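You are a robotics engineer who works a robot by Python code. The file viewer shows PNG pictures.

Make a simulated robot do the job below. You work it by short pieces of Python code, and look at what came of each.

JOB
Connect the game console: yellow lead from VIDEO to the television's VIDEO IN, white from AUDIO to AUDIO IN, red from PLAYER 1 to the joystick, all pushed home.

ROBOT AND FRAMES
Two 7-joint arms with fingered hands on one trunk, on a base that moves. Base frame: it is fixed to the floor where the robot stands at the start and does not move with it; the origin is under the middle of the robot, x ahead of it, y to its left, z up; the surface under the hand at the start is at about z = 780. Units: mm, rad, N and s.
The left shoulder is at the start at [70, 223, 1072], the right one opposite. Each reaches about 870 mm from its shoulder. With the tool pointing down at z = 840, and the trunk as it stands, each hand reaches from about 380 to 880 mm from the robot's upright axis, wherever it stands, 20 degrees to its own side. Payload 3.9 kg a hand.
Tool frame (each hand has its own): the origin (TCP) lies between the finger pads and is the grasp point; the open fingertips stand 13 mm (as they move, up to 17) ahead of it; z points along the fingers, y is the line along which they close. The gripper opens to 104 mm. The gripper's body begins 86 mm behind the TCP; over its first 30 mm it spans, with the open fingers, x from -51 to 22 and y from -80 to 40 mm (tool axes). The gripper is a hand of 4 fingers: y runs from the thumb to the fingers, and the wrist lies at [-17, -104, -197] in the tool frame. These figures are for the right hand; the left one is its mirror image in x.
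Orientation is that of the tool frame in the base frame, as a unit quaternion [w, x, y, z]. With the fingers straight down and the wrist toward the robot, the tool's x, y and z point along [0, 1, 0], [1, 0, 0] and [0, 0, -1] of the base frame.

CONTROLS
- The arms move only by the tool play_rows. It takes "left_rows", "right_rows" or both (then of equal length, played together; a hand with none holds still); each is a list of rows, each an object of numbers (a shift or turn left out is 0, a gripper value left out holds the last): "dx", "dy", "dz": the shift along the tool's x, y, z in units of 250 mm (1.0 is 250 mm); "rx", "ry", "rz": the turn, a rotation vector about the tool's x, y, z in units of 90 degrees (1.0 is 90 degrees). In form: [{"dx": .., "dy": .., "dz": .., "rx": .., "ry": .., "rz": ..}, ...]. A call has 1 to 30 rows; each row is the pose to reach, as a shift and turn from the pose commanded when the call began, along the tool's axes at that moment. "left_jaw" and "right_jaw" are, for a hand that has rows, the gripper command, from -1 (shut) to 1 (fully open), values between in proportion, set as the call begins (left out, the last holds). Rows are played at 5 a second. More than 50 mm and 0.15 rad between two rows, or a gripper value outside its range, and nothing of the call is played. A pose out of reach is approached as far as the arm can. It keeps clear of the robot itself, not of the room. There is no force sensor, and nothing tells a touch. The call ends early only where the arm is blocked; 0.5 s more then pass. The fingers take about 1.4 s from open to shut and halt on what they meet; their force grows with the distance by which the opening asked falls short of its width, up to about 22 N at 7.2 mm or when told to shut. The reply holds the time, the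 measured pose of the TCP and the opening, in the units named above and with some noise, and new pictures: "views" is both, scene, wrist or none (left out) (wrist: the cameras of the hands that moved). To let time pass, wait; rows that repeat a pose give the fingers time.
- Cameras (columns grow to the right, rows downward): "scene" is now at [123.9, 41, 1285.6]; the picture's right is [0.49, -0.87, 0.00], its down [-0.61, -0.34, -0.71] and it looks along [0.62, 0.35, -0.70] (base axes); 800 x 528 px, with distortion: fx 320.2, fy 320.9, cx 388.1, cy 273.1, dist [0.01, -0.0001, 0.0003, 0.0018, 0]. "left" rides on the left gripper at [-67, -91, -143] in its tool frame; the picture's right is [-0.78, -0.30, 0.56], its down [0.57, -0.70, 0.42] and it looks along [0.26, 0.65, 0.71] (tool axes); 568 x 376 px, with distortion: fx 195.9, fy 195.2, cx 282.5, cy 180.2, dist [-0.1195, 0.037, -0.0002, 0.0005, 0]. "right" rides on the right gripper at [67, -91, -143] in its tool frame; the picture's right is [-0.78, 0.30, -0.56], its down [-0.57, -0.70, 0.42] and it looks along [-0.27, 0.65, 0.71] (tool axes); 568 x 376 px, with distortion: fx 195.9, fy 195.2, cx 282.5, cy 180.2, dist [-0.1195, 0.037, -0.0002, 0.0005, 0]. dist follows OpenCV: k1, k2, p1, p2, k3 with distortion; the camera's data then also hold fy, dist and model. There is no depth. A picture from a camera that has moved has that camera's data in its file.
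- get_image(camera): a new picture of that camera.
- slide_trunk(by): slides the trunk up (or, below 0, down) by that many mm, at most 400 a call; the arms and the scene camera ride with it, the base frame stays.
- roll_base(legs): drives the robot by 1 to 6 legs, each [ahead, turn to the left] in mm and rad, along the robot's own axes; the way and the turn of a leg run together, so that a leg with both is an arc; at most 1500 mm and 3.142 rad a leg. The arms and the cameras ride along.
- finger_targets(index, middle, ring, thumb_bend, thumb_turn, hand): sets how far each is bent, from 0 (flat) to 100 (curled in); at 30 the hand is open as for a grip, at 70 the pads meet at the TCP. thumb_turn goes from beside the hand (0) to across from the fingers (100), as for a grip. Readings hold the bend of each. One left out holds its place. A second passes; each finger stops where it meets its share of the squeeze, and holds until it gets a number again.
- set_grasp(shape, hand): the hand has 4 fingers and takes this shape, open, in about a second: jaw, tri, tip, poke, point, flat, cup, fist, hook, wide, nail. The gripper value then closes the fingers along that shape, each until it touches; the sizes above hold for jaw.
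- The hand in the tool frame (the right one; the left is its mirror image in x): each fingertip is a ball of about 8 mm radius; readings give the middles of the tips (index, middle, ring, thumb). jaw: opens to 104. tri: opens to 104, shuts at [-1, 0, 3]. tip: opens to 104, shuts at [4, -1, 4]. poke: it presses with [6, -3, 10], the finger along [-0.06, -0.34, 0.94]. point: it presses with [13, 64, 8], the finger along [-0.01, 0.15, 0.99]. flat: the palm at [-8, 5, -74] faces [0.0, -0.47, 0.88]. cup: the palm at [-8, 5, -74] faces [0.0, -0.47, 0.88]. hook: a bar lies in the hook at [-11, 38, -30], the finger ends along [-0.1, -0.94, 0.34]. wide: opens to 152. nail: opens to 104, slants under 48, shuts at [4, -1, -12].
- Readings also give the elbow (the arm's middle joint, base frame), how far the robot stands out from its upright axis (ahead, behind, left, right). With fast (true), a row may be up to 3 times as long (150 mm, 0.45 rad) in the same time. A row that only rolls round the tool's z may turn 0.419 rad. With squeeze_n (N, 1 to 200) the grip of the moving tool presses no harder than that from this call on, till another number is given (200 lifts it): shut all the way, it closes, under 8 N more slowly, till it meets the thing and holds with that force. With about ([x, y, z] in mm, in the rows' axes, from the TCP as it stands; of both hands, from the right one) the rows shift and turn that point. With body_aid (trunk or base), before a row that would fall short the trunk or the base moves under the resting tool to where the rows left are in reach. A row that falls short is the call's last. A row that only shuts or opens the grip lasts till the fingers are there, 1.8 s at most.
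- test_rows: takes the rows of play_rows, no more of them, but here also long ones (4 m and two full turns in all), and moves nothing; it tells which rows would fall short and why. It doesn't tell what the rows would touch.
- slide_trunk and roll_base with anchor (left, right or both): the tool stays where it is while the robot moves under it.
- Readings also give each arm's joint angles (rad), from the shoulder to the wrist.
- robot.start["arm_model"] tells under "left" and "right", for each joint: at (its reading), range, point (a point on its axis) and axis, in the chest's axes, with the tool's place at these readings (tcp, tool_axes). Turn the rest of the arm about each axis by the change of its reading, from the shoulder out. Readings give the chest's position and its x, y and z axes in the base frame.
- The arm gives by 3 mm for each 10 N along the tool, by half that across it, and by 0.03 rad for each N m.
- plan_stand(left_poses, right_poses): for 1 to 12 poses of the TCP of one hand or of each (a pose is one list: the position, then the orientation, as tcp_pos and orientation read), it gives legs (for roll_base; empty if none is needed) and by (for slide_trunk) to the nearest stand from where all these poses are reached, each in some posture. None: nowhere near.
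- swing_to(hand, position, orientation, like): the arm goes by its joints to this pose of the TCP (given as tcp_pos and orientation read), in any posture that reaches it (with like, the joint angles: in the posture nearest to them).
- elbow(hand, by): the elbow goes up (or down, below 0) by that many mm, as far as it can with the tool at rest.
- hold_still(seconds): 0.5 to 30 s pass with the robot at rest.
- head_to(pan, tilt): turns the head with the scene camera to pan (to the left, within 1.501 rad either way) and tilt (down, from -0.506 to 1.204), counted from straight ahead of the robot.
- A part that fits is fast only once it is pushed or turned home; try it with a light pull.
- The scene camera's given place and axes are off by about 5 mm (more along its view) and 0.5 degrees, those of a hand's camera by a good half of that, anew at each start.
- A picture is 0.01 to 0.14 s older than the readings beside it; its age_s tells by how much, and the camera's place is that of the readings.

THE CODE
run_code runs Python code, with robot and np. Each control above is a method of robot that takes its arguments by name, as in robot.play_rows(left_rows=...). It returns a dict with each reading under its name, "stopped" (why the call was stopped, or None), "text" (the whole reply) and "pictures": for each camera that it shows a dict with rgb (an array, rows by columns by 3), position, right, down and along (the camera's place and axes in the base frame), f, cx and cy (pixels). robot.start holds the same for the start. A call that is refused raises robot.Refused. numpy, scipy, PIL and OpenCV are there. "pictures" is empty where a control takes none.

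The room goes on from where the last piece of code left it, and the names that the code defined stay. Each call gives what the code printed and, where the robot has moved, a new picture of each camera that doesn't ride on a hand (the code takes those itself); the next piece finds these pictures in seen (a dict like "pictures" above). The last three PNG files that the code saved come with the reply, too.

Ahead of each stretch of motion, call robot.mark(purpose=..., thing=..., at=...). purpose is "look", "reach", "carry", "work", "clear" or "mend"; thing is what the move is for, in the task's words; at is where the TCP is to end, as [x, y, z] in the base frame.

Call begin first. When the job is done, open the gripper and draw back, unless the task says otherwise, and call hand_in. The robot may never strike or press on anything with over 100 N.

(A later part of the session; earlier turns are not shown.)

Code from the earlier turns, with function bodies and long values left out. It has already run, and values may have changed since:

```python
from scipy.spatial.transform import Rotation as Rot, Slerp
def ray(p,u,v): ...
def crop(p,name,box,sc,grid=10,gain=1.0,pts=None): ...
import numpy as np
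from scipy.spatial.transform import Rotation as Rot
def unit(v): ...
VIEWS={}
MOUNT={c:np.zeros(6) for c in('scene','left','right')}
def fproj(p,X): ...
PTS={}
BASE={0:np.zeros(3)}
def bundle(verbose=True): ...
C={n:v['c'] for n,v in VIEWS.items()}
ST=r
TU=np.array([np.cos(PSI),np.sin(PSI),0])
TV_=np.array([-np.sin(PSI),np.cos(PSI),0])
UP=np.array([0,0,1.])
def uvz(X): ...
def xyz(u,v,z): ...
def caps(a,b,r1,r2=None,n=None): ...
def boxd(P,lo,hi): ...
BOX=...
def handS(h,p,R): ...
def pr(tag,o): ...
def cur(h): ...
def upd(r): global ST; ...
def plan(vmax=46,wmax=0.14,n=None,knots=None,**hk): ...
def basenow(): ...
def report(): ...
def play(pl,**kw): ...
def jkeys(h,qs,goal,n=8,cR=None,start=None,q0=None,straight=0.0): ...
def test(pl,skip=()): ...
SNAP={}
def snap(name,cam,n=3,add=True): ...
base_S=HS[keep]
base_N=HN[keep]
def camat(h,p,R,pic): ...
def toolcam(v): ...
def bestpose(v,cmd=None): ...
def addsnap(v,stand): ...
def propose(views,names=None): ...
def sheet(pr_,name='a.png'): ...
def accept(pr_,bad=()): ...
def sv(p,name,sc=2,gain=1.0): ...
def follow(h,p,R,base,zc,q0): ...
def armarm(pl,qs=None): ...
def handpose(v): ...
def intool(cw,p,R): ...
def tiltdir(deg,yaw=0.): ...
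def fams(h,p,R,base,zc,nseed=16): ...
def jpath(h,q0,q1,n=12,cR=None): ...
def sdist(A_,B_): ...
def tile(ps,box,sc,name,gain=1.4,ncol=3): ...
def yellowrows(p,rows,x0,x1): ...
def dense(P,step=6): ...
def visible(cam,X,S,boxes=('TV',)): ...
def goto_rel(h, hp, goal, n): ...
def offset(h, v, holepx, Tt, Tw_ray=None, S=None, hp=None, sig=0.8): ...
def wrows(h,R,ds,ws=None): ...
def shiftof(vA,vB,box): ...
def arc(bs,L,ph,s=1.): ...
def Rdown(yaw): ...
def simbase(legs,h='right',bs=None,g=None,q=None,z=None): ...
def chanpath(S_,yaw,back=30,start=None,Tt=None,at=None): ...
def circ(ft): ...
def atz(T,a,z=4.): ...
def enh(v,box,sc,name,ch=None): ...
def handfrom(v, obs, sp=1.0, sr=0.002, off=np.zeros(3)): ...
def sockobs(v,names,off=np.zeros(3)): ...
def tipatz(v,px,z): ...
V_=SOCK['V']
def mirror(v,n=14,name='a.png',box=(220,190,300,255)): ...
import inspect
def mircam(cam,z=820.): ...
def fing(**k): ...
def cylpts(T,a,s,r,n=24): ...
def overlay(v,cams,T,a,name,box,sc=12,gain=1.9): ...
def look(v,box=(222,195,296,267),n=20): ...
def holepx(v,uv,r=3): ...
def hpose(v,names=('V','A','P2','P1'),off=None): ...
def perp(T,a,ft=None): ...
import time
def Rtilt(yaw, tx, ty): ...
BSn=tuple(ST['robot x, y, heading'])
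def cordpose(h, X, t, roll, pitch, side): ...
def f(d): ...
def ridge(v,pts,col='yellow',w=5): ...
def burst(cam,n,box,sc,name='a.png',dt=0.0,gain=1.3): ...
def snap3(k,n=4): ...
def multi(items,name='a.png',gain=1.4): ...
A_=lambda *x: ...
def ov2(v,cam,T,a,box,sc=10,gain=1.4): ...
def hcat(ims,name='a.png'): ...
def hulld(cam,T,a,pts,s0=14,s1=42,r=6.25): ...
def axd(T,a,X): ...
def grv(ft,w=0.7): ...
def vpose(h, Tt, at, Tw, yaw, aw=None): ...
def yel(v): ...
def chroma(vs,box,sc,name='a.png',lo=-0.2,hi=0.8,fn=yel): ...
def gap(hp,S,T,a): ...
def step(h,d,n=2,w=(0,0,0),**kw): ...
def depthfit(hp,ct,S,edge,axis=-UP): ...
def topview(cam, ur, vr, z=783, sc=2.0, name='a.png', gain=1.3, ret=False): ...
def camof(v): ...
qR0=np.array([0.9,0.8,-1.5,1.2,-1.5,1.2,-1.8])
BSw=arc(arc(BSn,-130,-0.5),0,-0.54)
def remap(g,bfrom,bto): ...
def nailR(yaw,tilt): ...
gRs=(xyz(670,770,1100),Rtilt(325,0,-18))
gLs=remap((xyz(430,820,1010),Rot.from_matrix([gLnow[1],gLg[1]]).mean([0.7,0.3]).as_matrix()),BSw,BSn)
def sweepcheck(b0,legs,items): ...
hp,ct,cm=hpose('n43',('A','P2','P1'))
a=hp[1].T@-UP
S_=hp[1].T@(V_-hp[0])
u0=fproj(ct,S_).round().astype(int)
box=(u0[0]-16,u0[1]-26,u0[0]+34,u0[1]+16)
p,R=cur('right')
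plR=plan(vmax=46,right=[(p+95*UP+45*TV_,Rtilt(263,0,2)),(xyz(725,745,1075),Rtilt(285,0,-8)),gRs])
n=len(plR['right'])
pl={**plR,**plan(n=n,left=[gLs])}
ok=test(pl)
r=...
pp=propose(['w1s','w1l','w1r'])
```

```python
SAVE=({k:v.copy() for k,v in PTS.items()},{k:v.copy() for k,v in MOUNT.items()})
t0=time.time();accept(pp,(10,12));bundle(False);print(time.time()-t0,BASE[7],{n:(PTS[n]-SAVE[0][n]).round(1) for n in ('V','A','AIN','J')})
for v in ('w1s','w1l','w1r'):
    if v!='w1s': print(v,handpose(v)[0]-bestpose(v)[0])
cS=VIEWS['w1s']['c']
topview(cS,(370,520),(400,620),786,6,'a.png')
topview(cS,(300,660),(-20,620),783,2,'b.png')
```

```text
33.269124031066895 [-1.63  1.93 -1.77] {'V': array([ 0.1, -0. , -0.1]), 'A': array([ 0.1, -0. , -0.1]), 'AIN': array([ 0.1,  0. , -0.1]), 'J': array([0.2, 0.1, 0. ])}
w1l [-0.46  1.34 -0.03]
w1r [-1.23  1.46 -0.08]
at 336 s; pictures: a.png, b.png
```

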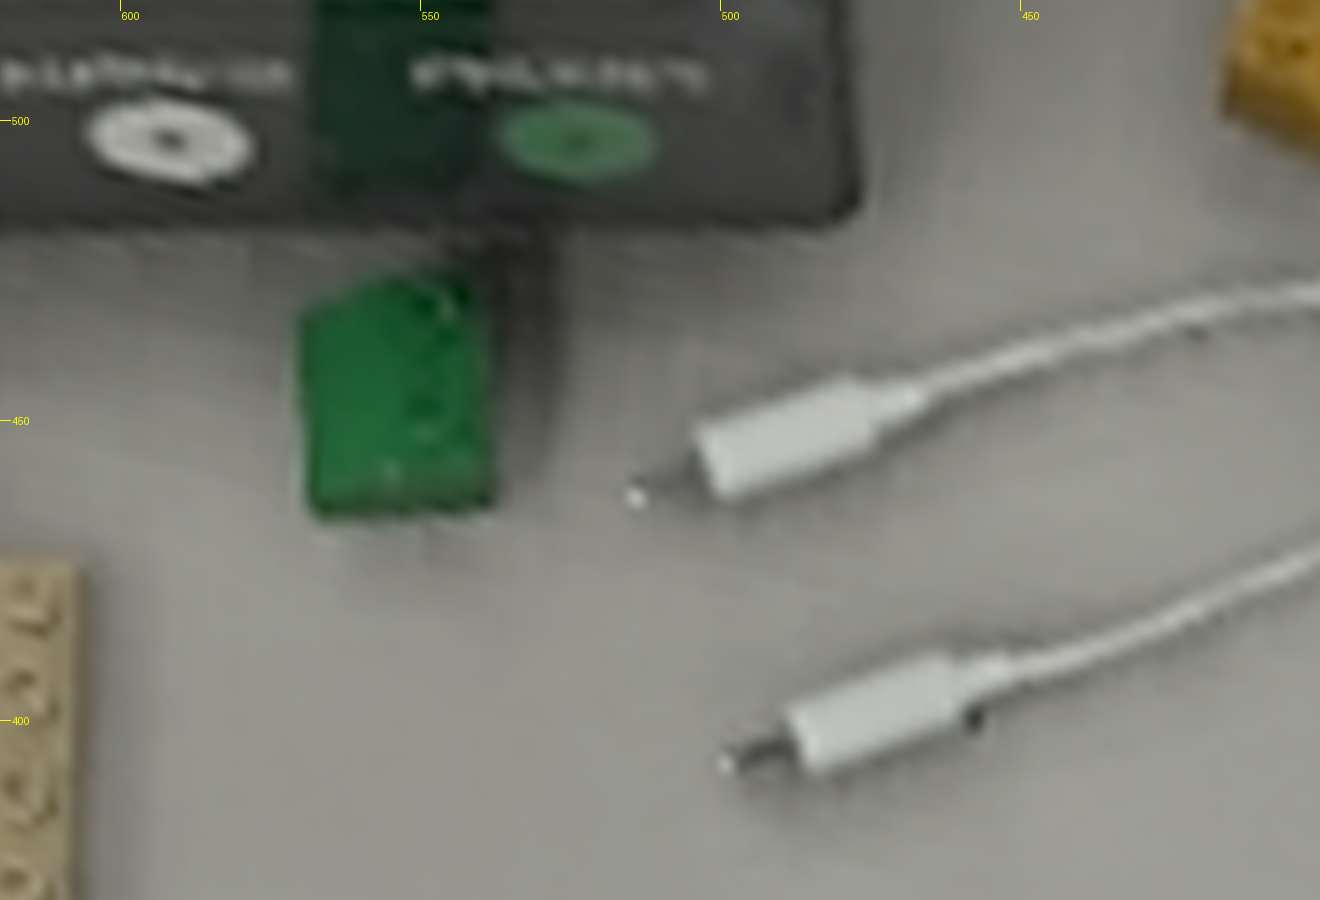

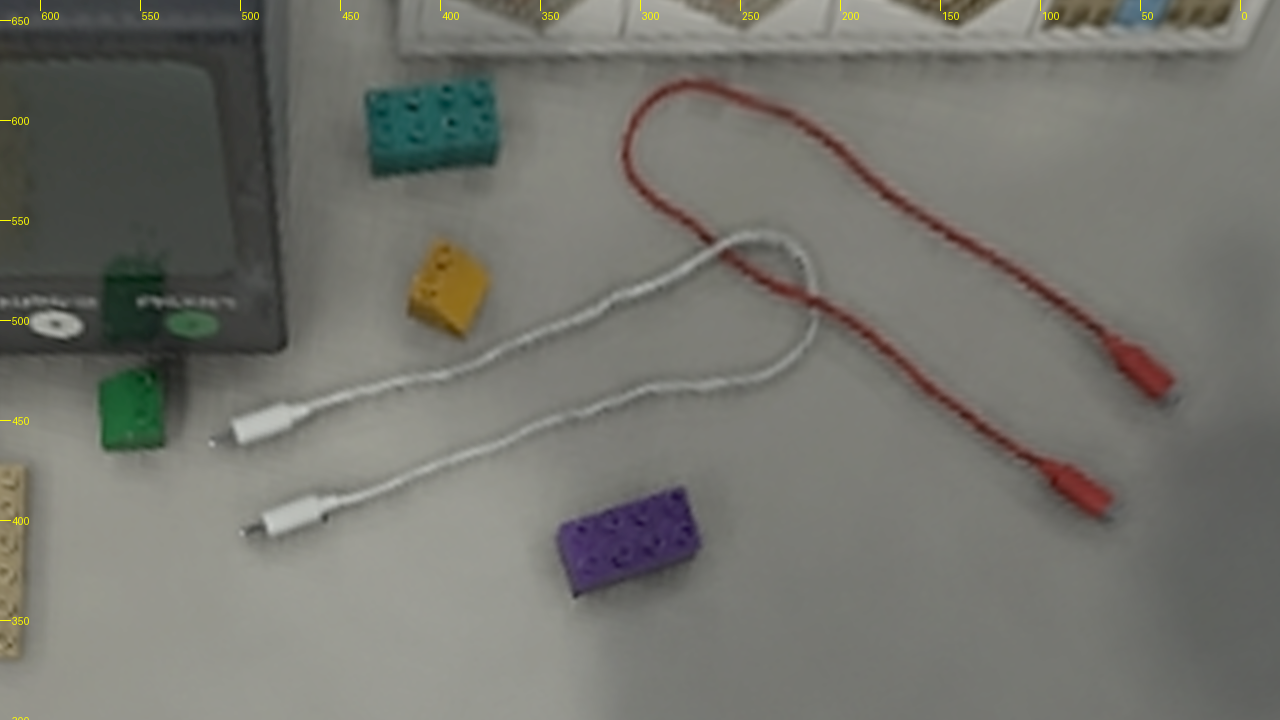

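```python
offR7=handpose('w1r')[0]-bestpose('w1r')[0];offL7=handpose('w1l')[0]-bestpose('w1l')[0]
def nailmodel():
    parts=dict(index=caps((8.8,19,-12.5),(9,40,-16),8.5,9.5)+caps((9,40,-16),(10,49,-40),9.5,10)+caps((10,49,-40),(11,33,-75),10,11),
      mid=caps((-11,-4,-46),(-11,8,-27),8,9)+caps((-11,8,-27),(-11,36,-28),9,10)+caps((-11,36,-28),(-11,33,-73),10,11),
      ring=caps((-30,-7,-53),(-31,5,-34),8,9)+caps((-31,5,-34),(-33,32,-34),9,10)+caps((-33,32,-34),(-34,28,-78),10,11),
      thumb=caps((3,-22,-88),(2,-50,-50),17,15)+caps((2,-50,-50),(1,-44,-18),13,11)+caps((1,-44,-18),(0,-19.5,-13),11,8.5))
    return np.vstack([np.array(v) for v in parts.values()]+[base_S]),np.concatenate([[k]*len(v) for k,v in parts.items()]+[base_N])
HS,HN=nailmodel()
def tvround(S,r=6):
    P=uvz(S[:,:3]);d=boxd(P,A_(482+r,476.5+r,700),A_(678-r,724-r,1017))-r-S[:,3];i=d.argmin();return round(float(d[i]),1),str(HN[i])
Wt=xyz(437.5,514.5,786.3);aW1=unit(Wt-xyz(454.5,465.5,786.3))
for s in (47,50):
  for yaw in (-10,-18,-26):
    for tilt in (0,6,12):
        Rn=nailR(yaw,tilt);pc=A_(4.5,0,-12.6);pN=Wt-s*aW1+(788-786.3)*UP-Rn@pc;S=handS('right',pN,Rn)
        print(s,yaw,tilt,tvround(S),'low',{k:round(float((S[HN==k,2]-S[HN==k,3]).min()-780),1) for k in ('index','thumb','mid','ring')},pN[2].round(1))
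```

```text
47 -10 0 (-5.2, 'index') low {'index': -0.6, 'thumb': -0.1, 'mid': 13.4, 'ring': 19.4} 775.4
47 -10 6 (-1.1, 'index') low {'index': -0.8, 'thumb': 0.1, 'mid': 10.5, 'ring': 14.5} 775.0
47 -10 12 (-1.0, 'index') low {'index': -1.1, 'thumb': 0.3, 'mid': 7.6, 'ring': 9.4} 774.8
47 -18 0 (-0.5, 'index') low {'index': -0.6, 'thumb': -0.1, 'mid': 13.4, 'ring': 19.4} 775.4
47 -18 6 (3.6, 'index') low {'index': -0.8, 'thumb': 0.1, 'mid': 10.5, 'ring': 14.5} 775.0
47 -18 12 (3.7, 'index') low {'index': -1.1, 'thumb': 0.3, 'mid': 7.6, 'ring': 9.4} 774.8
47 -26 0 (3.8, 'palm') low {'index': -0.6, 'thumb': -0.1, 'mid': 13.4, 'ring': 19.4} 775.4
47 -26 6 (7.4, 'index') low {'index': -0.8, 'thumb': 0.1, 'mid': 10.5, 'ring': 14.5} 775.0
47 -26 12 (7.5, 'index') low {'index': -1.1, 'thumb': 0.3, 'mid': 7.6, 'ring': 9.4} 774.8
50 -10 0 (-2.4, 'index') low {'index': -0.6, 'thumb': -0.1, 'mid': 13.4, 'ring': 19.4} 775.4
50 -10 6 (1.6, 'index') low {'index': -0.8, 'thumb': 0.1, 'mid': 10.5, 'ring': 14.5} 775.0
50 -10 12 (1.8, 'index') low {'index': -1.1, 'thumb': 0.3, 'mid': 7.6, 'ring': 9.4} 774.8
50 -18 0 (2.3, 'index') low {'index': -0.6, 'thumb': -0.1, 'mid': 13.4, 'ring': 19.4} 775.4
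50 -18 6 (6.0, 'index') low {'index': -0.8, 'thumb': 0.1, 'mid': 10.5, 'ring': 14.5} 775.0
50 -18 12 (6.0, 'index') low {'index': -1.1, 'thumb': 0.3, 'mid': 7.6, 'ring': 9.4} 774.8
50 -26 0 (5.5, 'palm') low {'index': -0.6, 'thumb': -0.1, 'mid': 13.4, 'ring': 19.4} 775.4
50 -26 6 (9.6, 'index') low {'index': -0.8, 'thumb': 0.1, 'mid': 10.5, 'ring': 14.5} 775.0
50 -26 12 (9.7, 'index') low {'index': -1.1, 'thumb': 0.3, 'mid': 7.6, 'ring': 9.4} 774.8
at 336 s; pictures: none, as the robot has not moved
```

```python
BSw=tuple(ST['robot x, y, heading']);zc=ST['chest position'][2];c,Rc=basenow()
Rn=nailR(-22,7);pN=Wt-48*aW1+(788-786.3)*UP-Rn@A_(4.5,0,-12.6);gN=(pN,Rn);print(uvz(pN),tvround(handS('right',*gN)))
pre=(pN+33*UP-5*TV_-offR7,Rn);o=follow('right',*pre,BSw,zc,qR0);pr('pre',o)
keys=jkeys('right',[o[0]['q']],pre,6,straight=0.5);keys[-2]=(keys[-2][0]-12*TV_+8*UP,keys[-2][1])
pl=plan(vmax=44,right=keys);ok=test(pl);armarm(pl);print([np.round(uvz(x[0])).tolist() for x in pl['right']]);print([tvround(handS('right',*x))[0] for x in pl['right']])
```

```text
[451.62 466.54 774.98] (6.3, 'index')
pre (84.8, 'TV', 'fore') 128.0 0.46 3 [ 1.48  0.32 -2.11  1.58 -2.38  1.06 -0.63] [ 361.  293. 1287.]
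right 15 rows hand (10.1, 'TV', 'index', 14) arm (76.9, 'TV', 'fore', 11) marg (0.26, 5, 14) self 139.9 q [ 1.19  0.51 -1.79  1.63 -2.6   1.22 -0.89] elbow [ 345.  222. 1226.]
['every row is in reach']
arm-arm (241, 14)
[[477.0, 83.0, 1085.0], [481.0, 101.0, 1068.0], [487.0, 130.0, 1043.0], [490.0, 161.0, 1017.0], [493.0, 194.0, 991.0], [494.0, 227.0, 965.0], [493.0, 261.0, 940.0], [491.0, 296.0, 915.0], [486.0, 329.0, 892.0], [480.0, 357.0, 874.0], [473.0, 385.0, 856.0], [465.0, 413.0, 838.0], [459.0, 436.0, 823.0], [455.0, 452.0, 813.0], [453.0, 460.0, 808.0]]
[359.3, 336.5, 302.8, 266.9, 227.1, 177.6, 129.6, 82.3, 40.2, 18.1, 27.6, 47.2, 34.5, 19.2, 12.0]
at 336 s; pictures: scene
```

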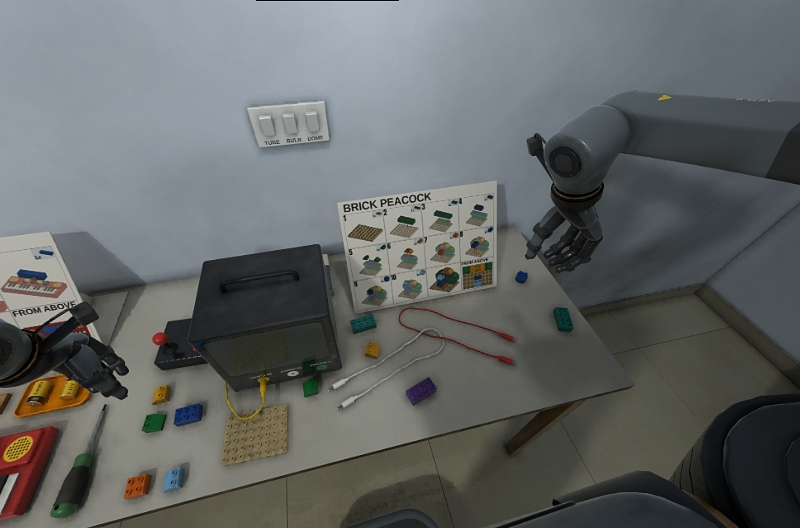

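```python
ps=pl['right'];n=len(ps);pl={'right':[(p_-38*TU*np.sin(np.pi*(i+1)/n)**1.5,R_) for i,(p_,R_) in enumerate(ps)]};ok=test(pl);print([tvround(handS('right',*x))[0] for x in pl['right']])
if ok:
    robot.mark(purpose='reach',thing='white lead',at=pre[0].tolist())
    upd(robot.set_grasp(shape='nail',hand='right'))
    play(pl,right_jaw=-0.58,squeeze_n=5);print(ST['right_fingertips'],ST['right_width'],ST['chest position'])
    snap3('w2',6);sv(SNAP['w2r']['p'],'a.png',2,1.3)
```

```text
right 15 rows hand (10.1, 'TV', 'index', 14) arm (84.7, 'TV', 'fore', 14) marg (0.26, 5, 14) self 140.0 q [ 1.18  0.51 -1.78  1.63 -2.61  1.23 -0.9 ] elbow [ 344.  221. 1224.]
['every row is in reach']
[359.4, 336.7, 303.4, 268.2, 227.1, 177.6, 129.7, 84.9, 51.9, 42.6, 51.9, 60.8, 37.0, 20.7, 12.0]
right err [-0.01 -0.16 -0.16] mrad [-0.75  3.53  1.35]
["right joints allow a turn about the tool's z of: [5.411, -0.524]"]
[[9.3, 18.5, -11.6], [-10.7, -3.5, -45.0], [-29.9, -7.6, -54.5], [0.3, -20.3, -13.0]] 22.4 [-38.2, 466.8, 1310.3]
at 341 s; pictures: scene, a.png
```

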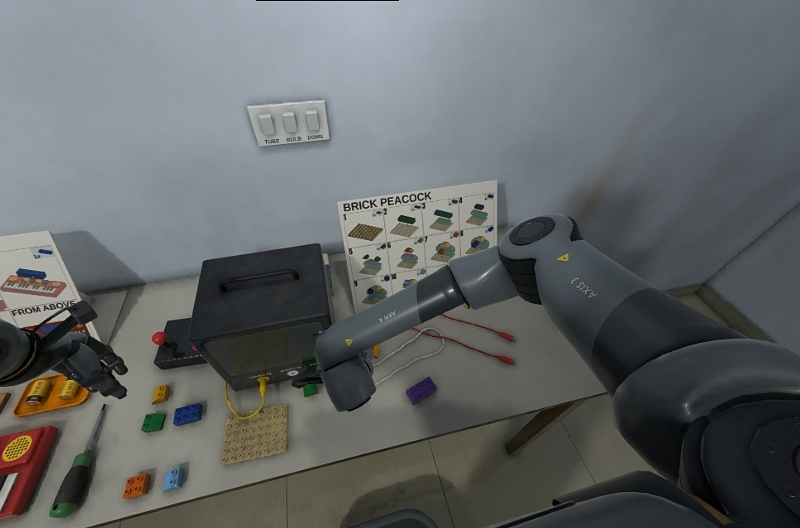

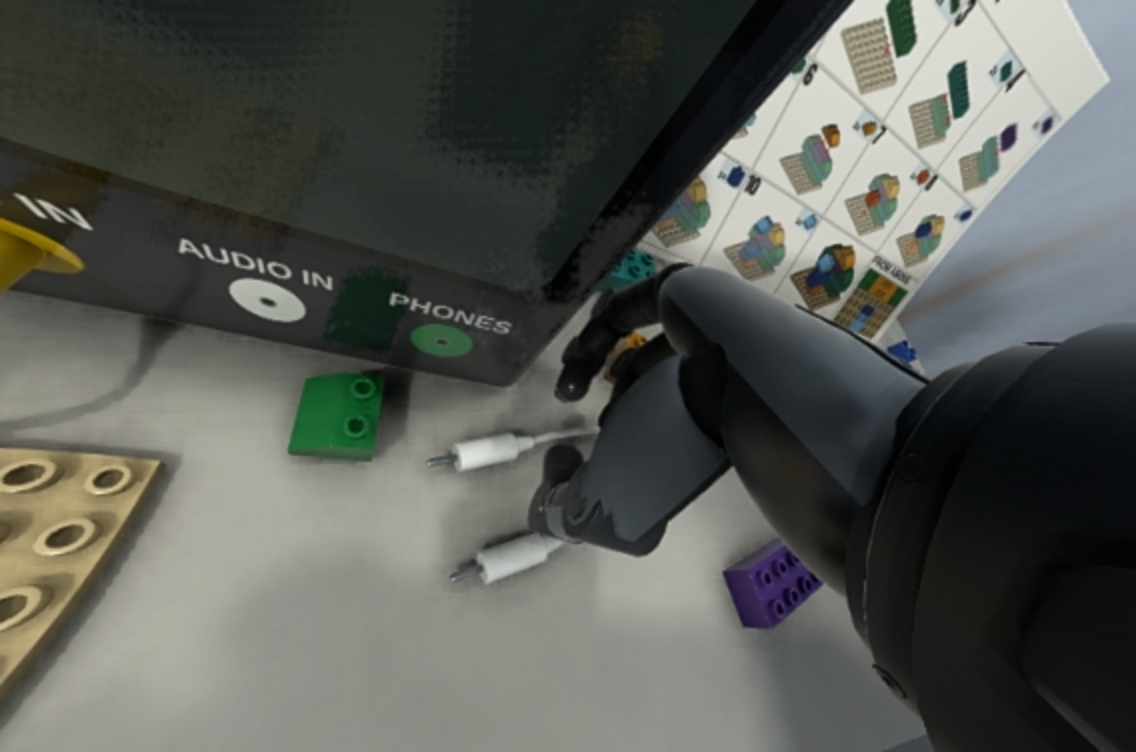

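```python
ctw=toolcam('w2r');hp=handfrom('w2r',[(PTS['AIN'],holepx('w2r',(133.5,150),2),0.4),(PTS['c3'],fproj(camat('right',bestpose('w2r')[0]+offR7,bestpose('w2r')[1],SNAP['w2r']['p']),PTS['c3']),3)],off=offR7);cw=camat('right',*hp,SNAP['w2r']['p'])
topview(cw,(370,500),(430,560),786.3,6,'a.png')
def onx(px,x=0): d=ray(ctw,*px);o=ctw['position'];return o+d*(x-o[0])/d[0]
for q in [(281,231),(272,256),(265,258),(270,268),(286,193),(290,172),(300,155)]: print(q,onx(q,0 if q[1]>210 else 9).round(1))
crop(SNAP['w2r']['p'],'b.png',(240,130,350,300),6,5,2.0,pts=fproj(ctw,np.array(ST['right_fingertips'])))
crop(SNAP['w2l']['p'],'c.png',(0,0,568,376),2,20,1.3);print(fproj(C['w2l'],hp[0]))
```

```text
handfrom [ 1.7 -0.8  0.6] [ 0.4  0.1 -0.9] res [ 0.4 -0.5 -0.1  0.1]
(281, 231) [  0.  -19.6 -12.9]
(272, 256) [  0.  -41.5 -12.6]
(265, 258) [  0.  -41.7  -2.2]
(270, 268) [  0.  -51.2 -15.9]
(286, 193) [  9.   14.2 -15.3]
(290, 172) [ 9.  48.7 -5.5]
(300, 155) [  9.   70.6 -14. ]
[654.76 230.96]
at 341 s; pictures: a.png, b.png, c.png
```

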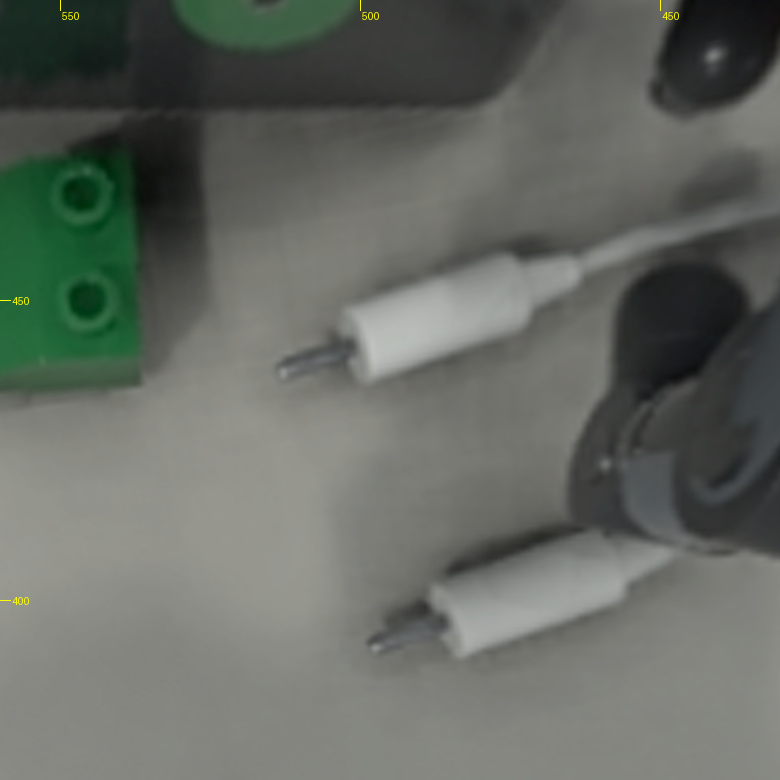

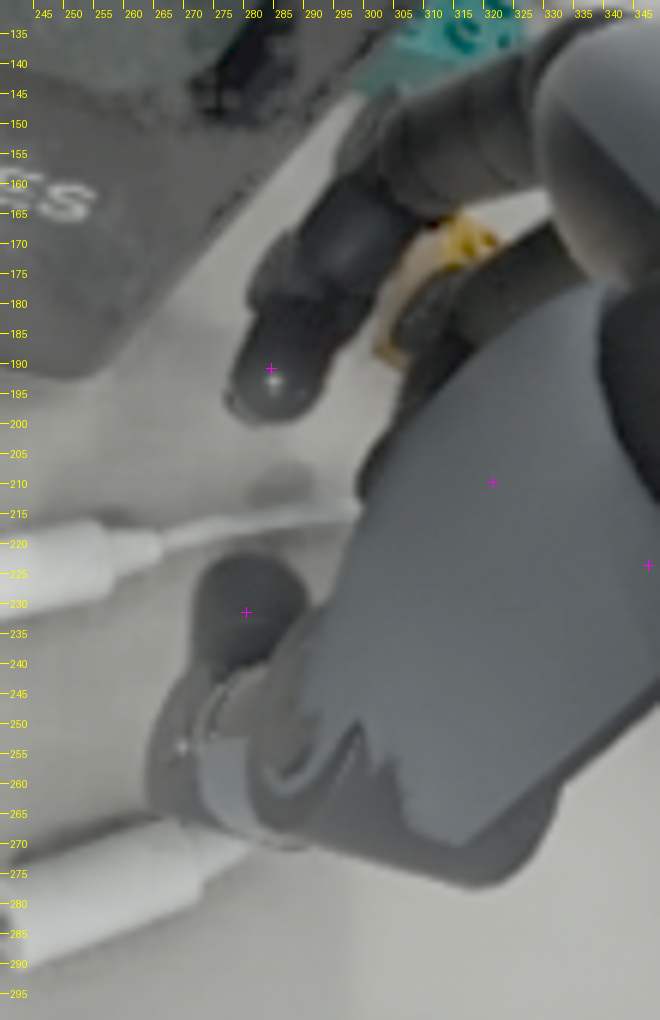

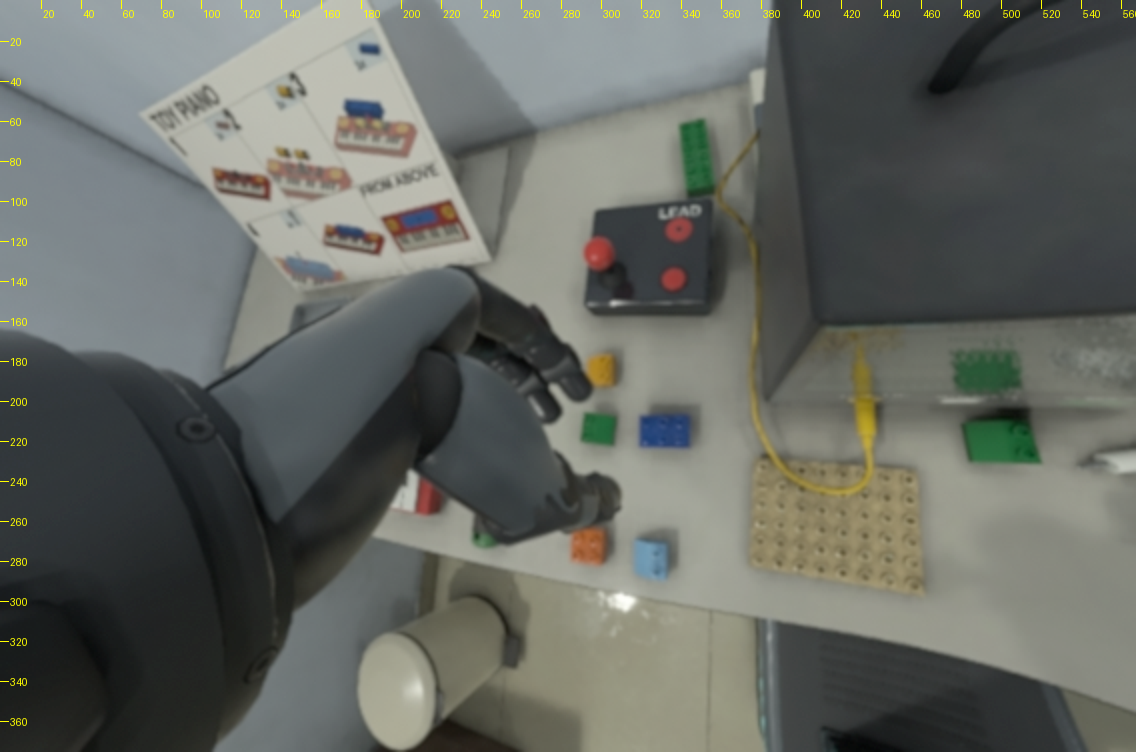

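```python
g=(pN-0.7*TV_+0.3*TU-1.2*UP,Rn);print(uvz(hp[0]),uvz(g[0]))
robot.mark(purpose='reach',thing='white lead',at=(g[0]-offR7).tolist())
r=goto_rel('right',hp,g,5);print(r['time'],uvz(np.array(r['right_tcp_pos'])+offR7),r['right_fingertips'])
snap('w3r','right',4,add=False);crop(SNAP['w3r']['p'],'a.png',(200,120,350,300),5,10,1.7)
```

```text
[453.57 459.5  808.09] [451.92 465.84 773.78]
342.2 [447.59 469.22 775.72] [[9.3, 18.5, -11.6], [-10.7, -3.5, -45.0], [-29.9, -7.6, -54.5], [0.3, -20.3, -13.0]]
at 342 s; pictures: scene, a.png
```

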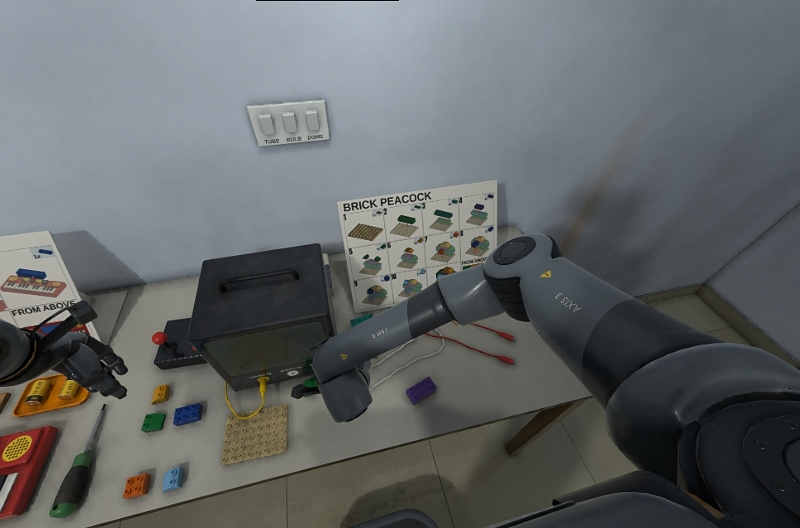

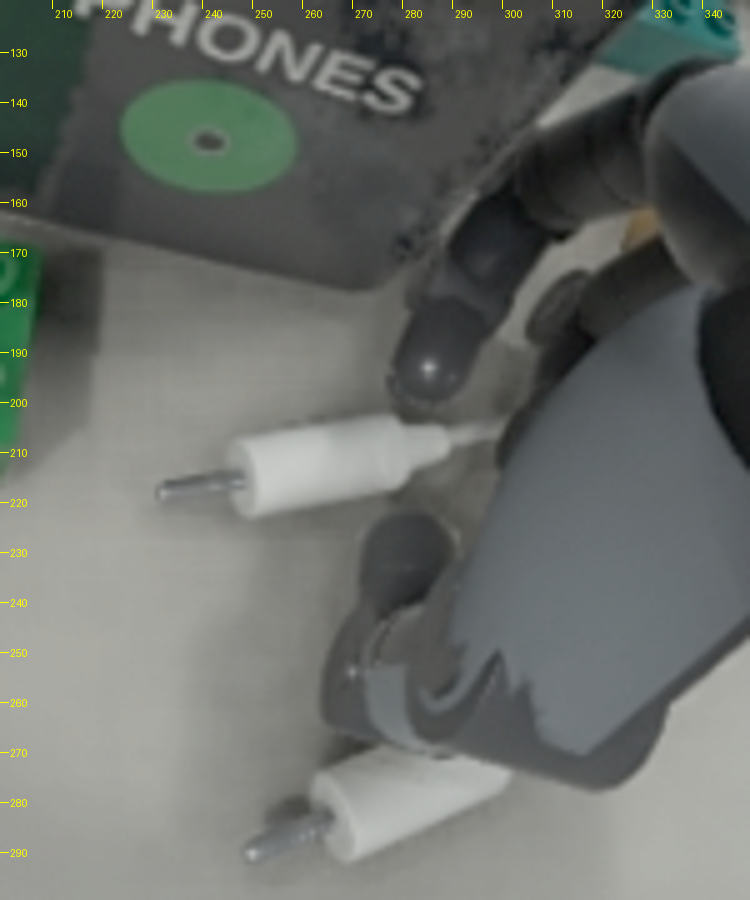

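```python
p,R=cur('right')
r=upd(robot.play_rows(right_rows=wrows('right',R,[-1.3*UP]*6),right_jaw=-1,squeeze_n=5));print(r['time'],uvz(np.array(r['right_tcp_pos'])+offR7),r['right_fingertips'],r['right_width'])
snap('w4r','right',3,add=False);crop(SNAP['w4r']['p'],'a.png',(200,120,350,300),5,10,1.7)
```

```text
343.9 [448.87 470.22 772.92] [[8.0, 6.8, -13.3], [-10.8, -3.7, -50.5], [-29.9, -6.7, -60.2], [0.7, -12.1, -14.9]] 6.0
at 344 s; pictures: scene, a.png
```

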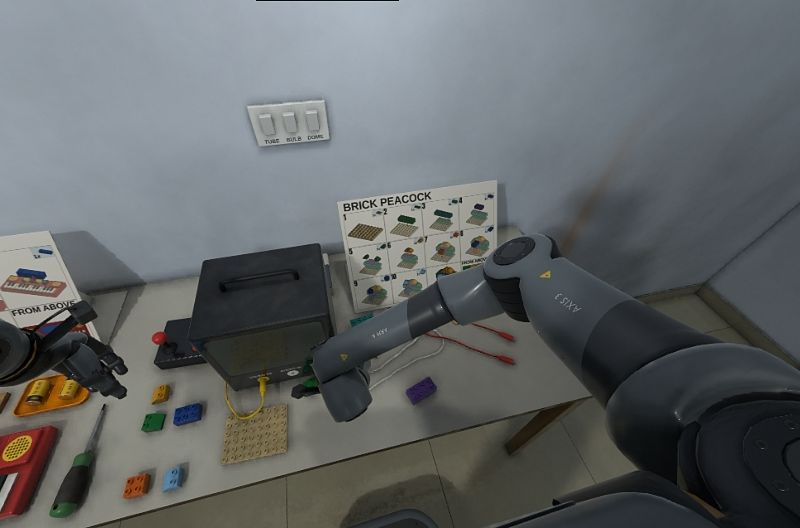

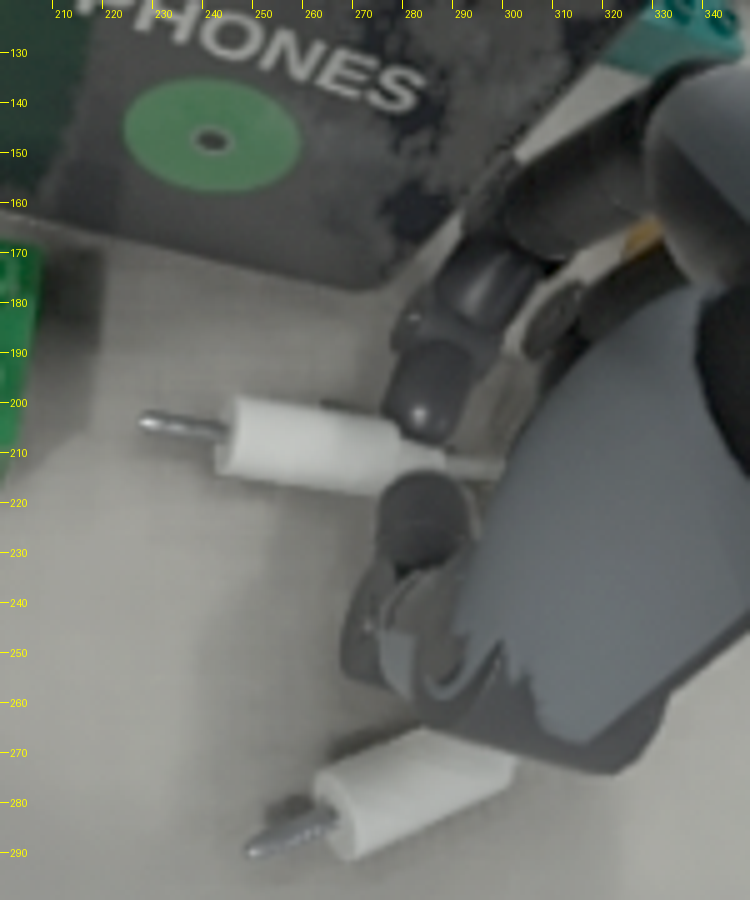

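```python
p,R=cur('right');ds=[8*k*UP-(0.6*k*k)*TV_-0.3*k*k*TU for k in range(1,6)]
robot.mark(purpose='carry',thing='white lead',at=(p+ds[-1]).tolist())
r=upd(robot.play_rows(right_rows=wrows('right',R,ds)));print(r['time'],uvz(np.array(r['right_tcp_pos'])+offR7),r['right_fingertips'],r['right_width'])
snap('w5r','right',3,add=False);crop(SNAP['w5r']['p'],'a.png',(200,120,350,300),5,10,1.7)
```

```text
345.4 [441.04 453.17 813.62] [[8.2, 7.4, -11.8], [-11.2, -4.0, -52.1], [-30.7, -6.2, -59.0], [1.1, -12.5, -13.2]] 4.0
at 345 s; pictures: scene, a.png
```

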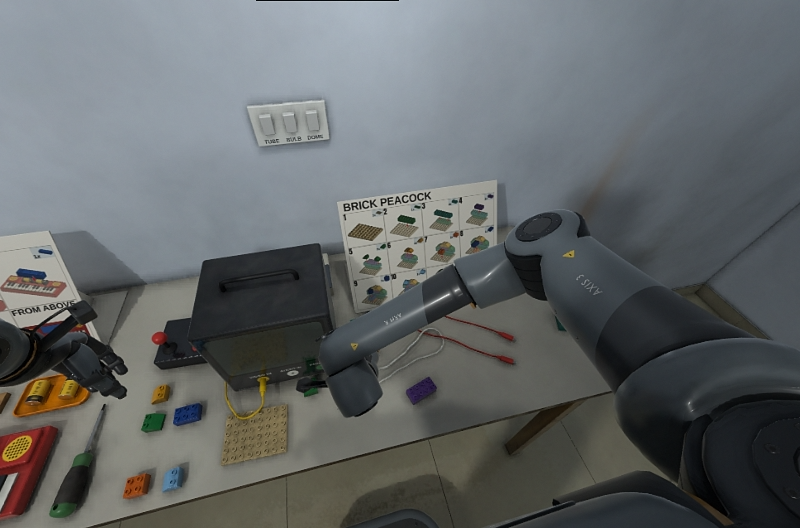

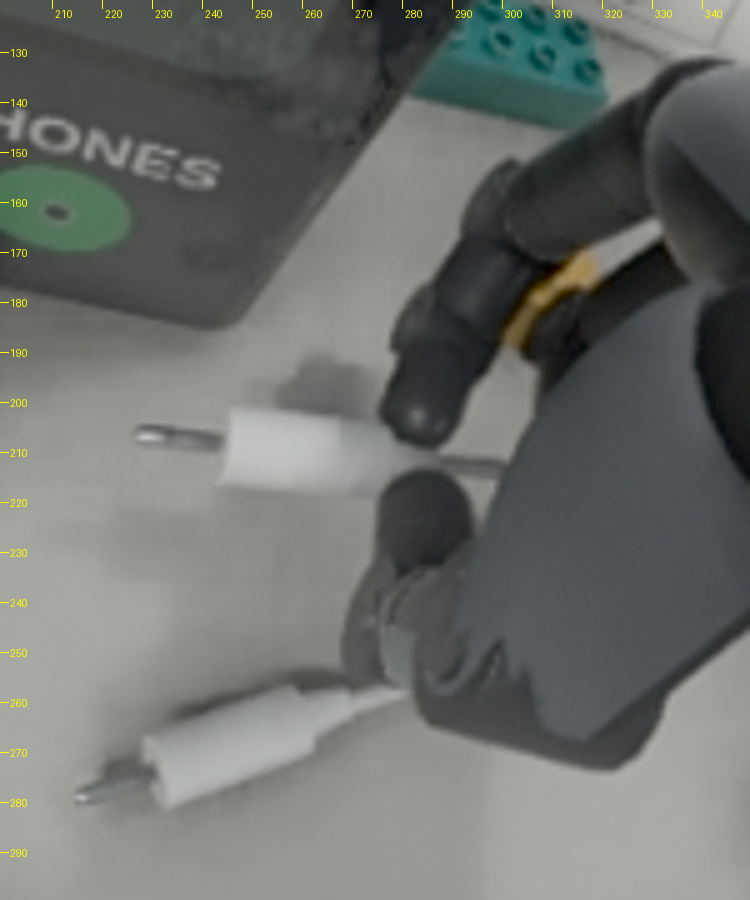

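```python
qn=np.array(ST['right_joint angles'])
for X in (xyz(590,155,1330),xyz(560,190,1440),xyz(445,420,1440),xyz(445,420,1385)):
    for yaw,tx,ty in ((300,-15,-25),(270,-15,-30),(270,-35,-25),(240,-15,-30),(270,-50,-10)):
        pr((uvz(X).round().tolist(),yaw,tx,ty),follow('right',X,Rtilt(yaw,tx,ty),BSw,zc,[1.6,1.2,-1.3,1.5,-1.3,1.6,-0.3]))
```

```text
([590.0, 155.0, 1330.0], 300, -15, -25) (302.5, 'wall', 'fore') 191.3 0.56 3 [ 2.21  1.54 -2.    1.4  -1.24  1.44 -1.79] [ 199.   39. 1481.]
([590.0, 155.0, 1330.0], 270, -15, -30) (305.7, 'wall', 'fore') 188.6 0.49 6 [ 2.26  1.52 -2.04  1.44 -1.26  1.52 -1.23] [ 200.   43. 1488.]
([590.0, 155.0, 1330.0], 270, -35, -25) (370.2, 'wall', 'fore') 206.4 0.65 6 [ 2.2   1.71 -1.87  1.77 -1.59  1.35 -0.9 ] [ 163.   11. 1461.]
([590.0, 155.0, 1330.0], 240, -15, -30) (298.8, 'wall', 'fore') 177.1 0.4 3 [ 2.35  1.41 -2.16  1.43 -1.24  1.6  -0.67] [ 209.   65. 1509.]
([590.0, 155.0, 1330.0], 270, -50, -10) (402.0, 'wall', 'fore') 204.9 0.51 4 [ 2.2   1.7  -1.85  2.01 -1.99  1.42 -0.54] [ 166.   14. 1464.]
([560.0, 190.0, 1440.0], 300, -15, -25) (332.5, 'wall', 'fore') 175.1 0.38 6 [ 2.51  1.42 -2.13  1.28 -1.12  1.63 -1.79] [ 188.   67. 1527.]
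([560.0, 190.0, 1440.0], 270, -15, -30) (335.7, 'wall', 'fore') 170.7 0.32 6 [ 2.59  1.38 -2.23  1.31 -1.1   1.69 -1.25] [ 183.   76. 1539.]
([560.0, 190.0, 1440.0], 270, -35, -25) (400.2, 'wall', 'fore') 193.2 0.43 6 [ 2.49  1.61 -1.92  1.65 -1.47  1.58 -0.93] [ 162.   32. 1499.]
([560.0, 190.0, 1440.0], 240, -15, -30) (328.8, 'wall', 'fore') 159.1 0.25 6 [ 2.64  1.28 -2.32  1.3  -1.07  1.76 -0.72] [ 187.  100. 1558.]
([560.0, 190.0, 1440.0], 270, -50, -10) (432.0, 'wall', 'fore') 192.3 0.42 1 [ 2.55  1.61 -1.94  1.9  -1.8   1.59 -0.65] [ 157.   33. 1504.]
([445.0, 420.0, 1440.0], 300, -15, -25) (447.5, 'wall', 'fore') 147.9 0.36 6 [ 2.59  1.19 -1.88  1.65 -0.97  1.64 -1.15] [ 194.  126. 1571.]
([445.0, 420.0, 1440.0], 270, -15, -30) (450.7, 'wall', 'fore') 142.0 0.3 6 [ 2.62  1.14 -1.91  1.63 -0.92  1.71 -0.61] [ 194.  140. 1580.]
([445.0, 420.0, 1440.0], 270, -35, -25) (503.3, 'TV', 'upper') 103.4 0.33 6 [ 2.62  1.18 -1.76  1.83 -1.2   1.68 -0.31] [ 188.  132. 1578.]
([445.0, 420.0, 1440.0], 240, -15, -30) (443.8, 'wall', 'fore') 126.1 0.24 1 [ 2.73  0.99 -2.07  1.56 -0.79  1.76 -0.14] [ 182.  180. 1603.]
([445.0, 420.0, 1440.0], 270, -50, -10) (505.6, 'TV', 'upper') 54.0 0.22 1 [ 2.75  1.   -1.84  1.89 -1.37  1.76 -0.11] [ 171.  181. 1608.]
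([445.0, 420.0, 1385.0], 300, -15, -25) (447.5, 'wall', 'fore') 153.8 0.45 6 [ 2.49  1.24 -1.85  1.79 -1.04  1.55 -1.06] [ 207.  113. 1555.]
([445.0, 420.0, 1385.0], 270, -15, -30) (450.7, 'wall', 'fore') 147.0 0.4 6 [ 2.54  1.18 -1.89  1.78 -0.98  1.61 -0.53] [ 206.  128. 1566.]
([445.0, 420.0, 1385.0], 270, -35, -25) (502.4, 'TV', 'upper') 97.2 0.4 1 [ 2.56  1.19 -1.78  1.97 -1.25  1.59 -0.2 ] [ 198.  128. 1571.]
([445.0, 420.0, 1385.0], 240, -15, -30) (443.8, 'wall', 'fore') 131.2 0.32 6 [ 2.6   1.04 -1.97  1.71 -0.88  1.68 -0.02] [ 206.  165. 1585.]
([445.0, 420.0, 1385.0], 270, -50, -10) (486.9, 'TV', 'fore') 55.2 0.28 1 [ 2.69  0.97 -1.86  2.01 -1.4   1.7   0.03] [ 187.  188. 1603.]
at 345 s; pictures: none, as the robot has not moved
```

```python
Rup=Rtilt(292,-15,-27);p,R=cur('right');sl=Slerp([0,1],Rot.from_matrix([R,Rup])) if 'Slerp' in globals() else None
def rmix(R0,R1,s): return R0@Rot.from_rotvec(s*Rot.from_matrix(R0.T@R1).as_rotvec()).as_matrix()
gU=(xyz(588,160,1300),Rup)
pl=plan(vmax=42,right=[(xyz(455,400,890),rmix(R,Rup,0.1)),(xyz(510,305,1000),rmix(R,Rup,0.35)),(xyz(563,205,1095),rmix(R,Rup,0.65)),gU]);ok=test(pl)
if ok:
    robot.mark(purpose='carry',thing='white lead',at=gU[0].tolist())
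    play(pl,squeeze_n=6);print(ST['right_fingertips'],ST['chest position'])
    snap('w6s','scene',2,add=False);crop(SNAP['w6s']['p'],'a.png',(330,100,640,420),3,20,1.3)
```

```text
right 20 rows hand (26.8, 'TV', 'index', 0) arm (97.2, 'TV', 'fore', 0) marg (0.26, 5, 0) self 147.8 q [ 1.77  1.57 -1.48  1.46 -1.4   1.53 -1.59] elbow [ 210.   26. 1437.]
['every row is in reach']
right err [ 0.05 -2.56 -1.6 ] mrad [2.41 3.77 9.41]
["right joints allow a turn about the tool's z of: [1.222, -1.047]"]
[[8.0, 6.1, -13.9], [-11.2, -4.0, -52.1], [-30.7, -6.2, -59.0], [-0.3, -11.3, -14.4]] [-39.3, 465.3, 1312.7]
at 350 s; pictures: scene, a.png
```

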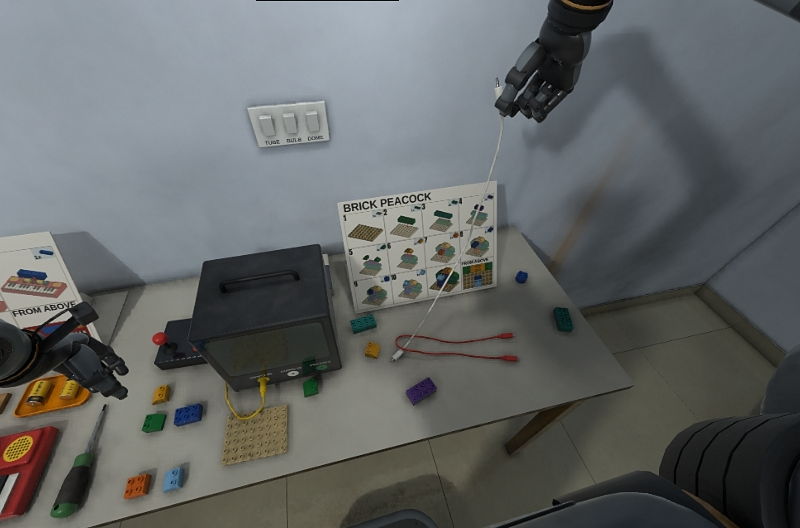

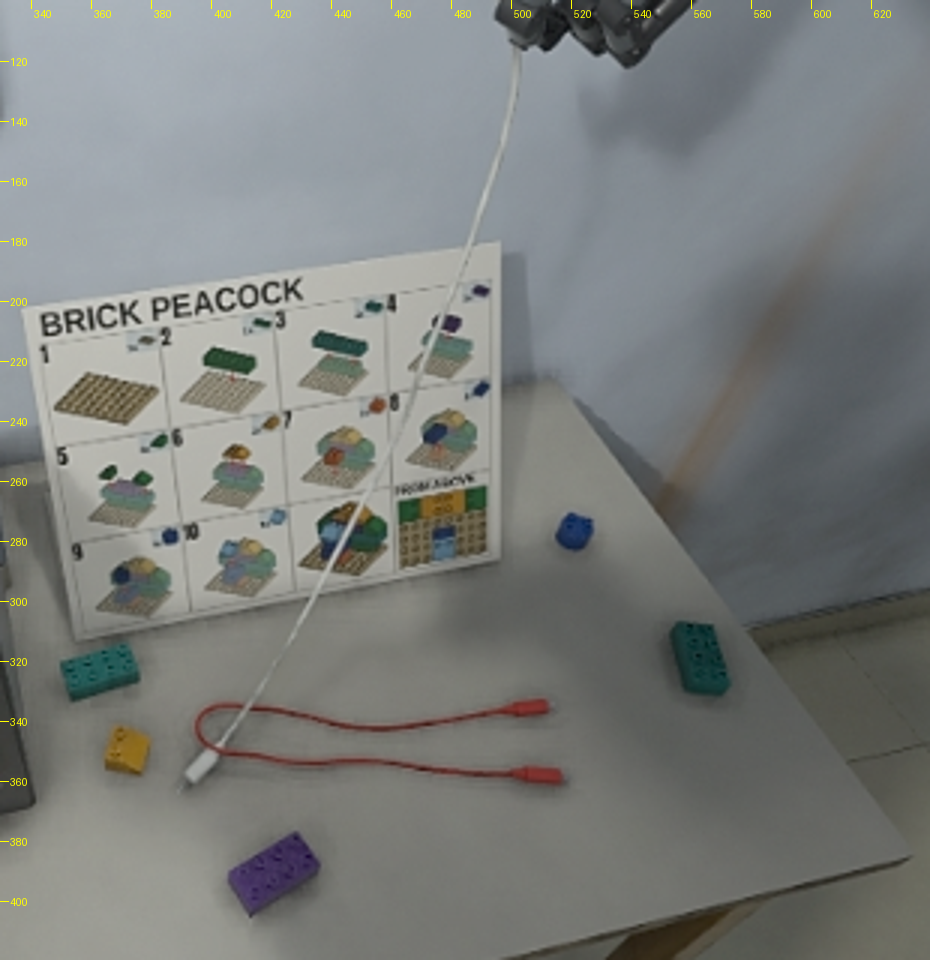

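```python
import time
print(BOX)
snap3('x0',4)
sv(SNAP['x0s']['p'],'a.png',2,1.2)
multi([('x0r',(0,0,568,376),1,None),('x0l',(0,0,568,376),1,None)],'b.png')
report()
```

```text
{'TV': ((480, 477, 700), (678, 724, 1017)), 'handle': ((573, 525, 1000), (595, 675, 1046)), 'cons': ((706, 468, 700), (845, 719, 820)), 'wall': ((872, -900, 0), (1000, 2000, 2500)), 'switch': ((855, 410, 1150), (900, 578, 1245)), 'table': ((283, -190, 600), (872, 1600, 780)), 'joy': ((571, 767, 700), (692, 896, 816)), 'knob': ((np.float64(590.7345209240029), np.float64(850.6252143106867), 800), (np.float64(622.7345209240029), np.float64(882.6252143106867), 885)), 'plate': ((321, 600, 700), (419, 731, 790.5)), 'gbrick': ((719, 763, 700), (807, 797, 803))}
left [ 368.3  851.4 1012.3] w 34.1 q [ 1.53  1.81 -1.93  2.01 -1.77  0.84 -1.97] elbow [43.3, 974.5, 1406.5] arm (208.6, 'TV', 'fore') hand (96.3, 'TV', 'index')
right [ 574.   202.2 1298.4] w 2.5 q [ 1.75  1.57 -1.46  1.45 -1.4   1.53 -1.6 ] elbow [207.1, 24.3, 1435.9] arm (303.7, 'wall', 'fore') hand (247.8, 'wall', 'index')
t 349.7 chest [-39.3, 465.3, 1312.7] [-36.4, 464.2, 0.104]
at 351 s; pictures: a.png, b.png
```

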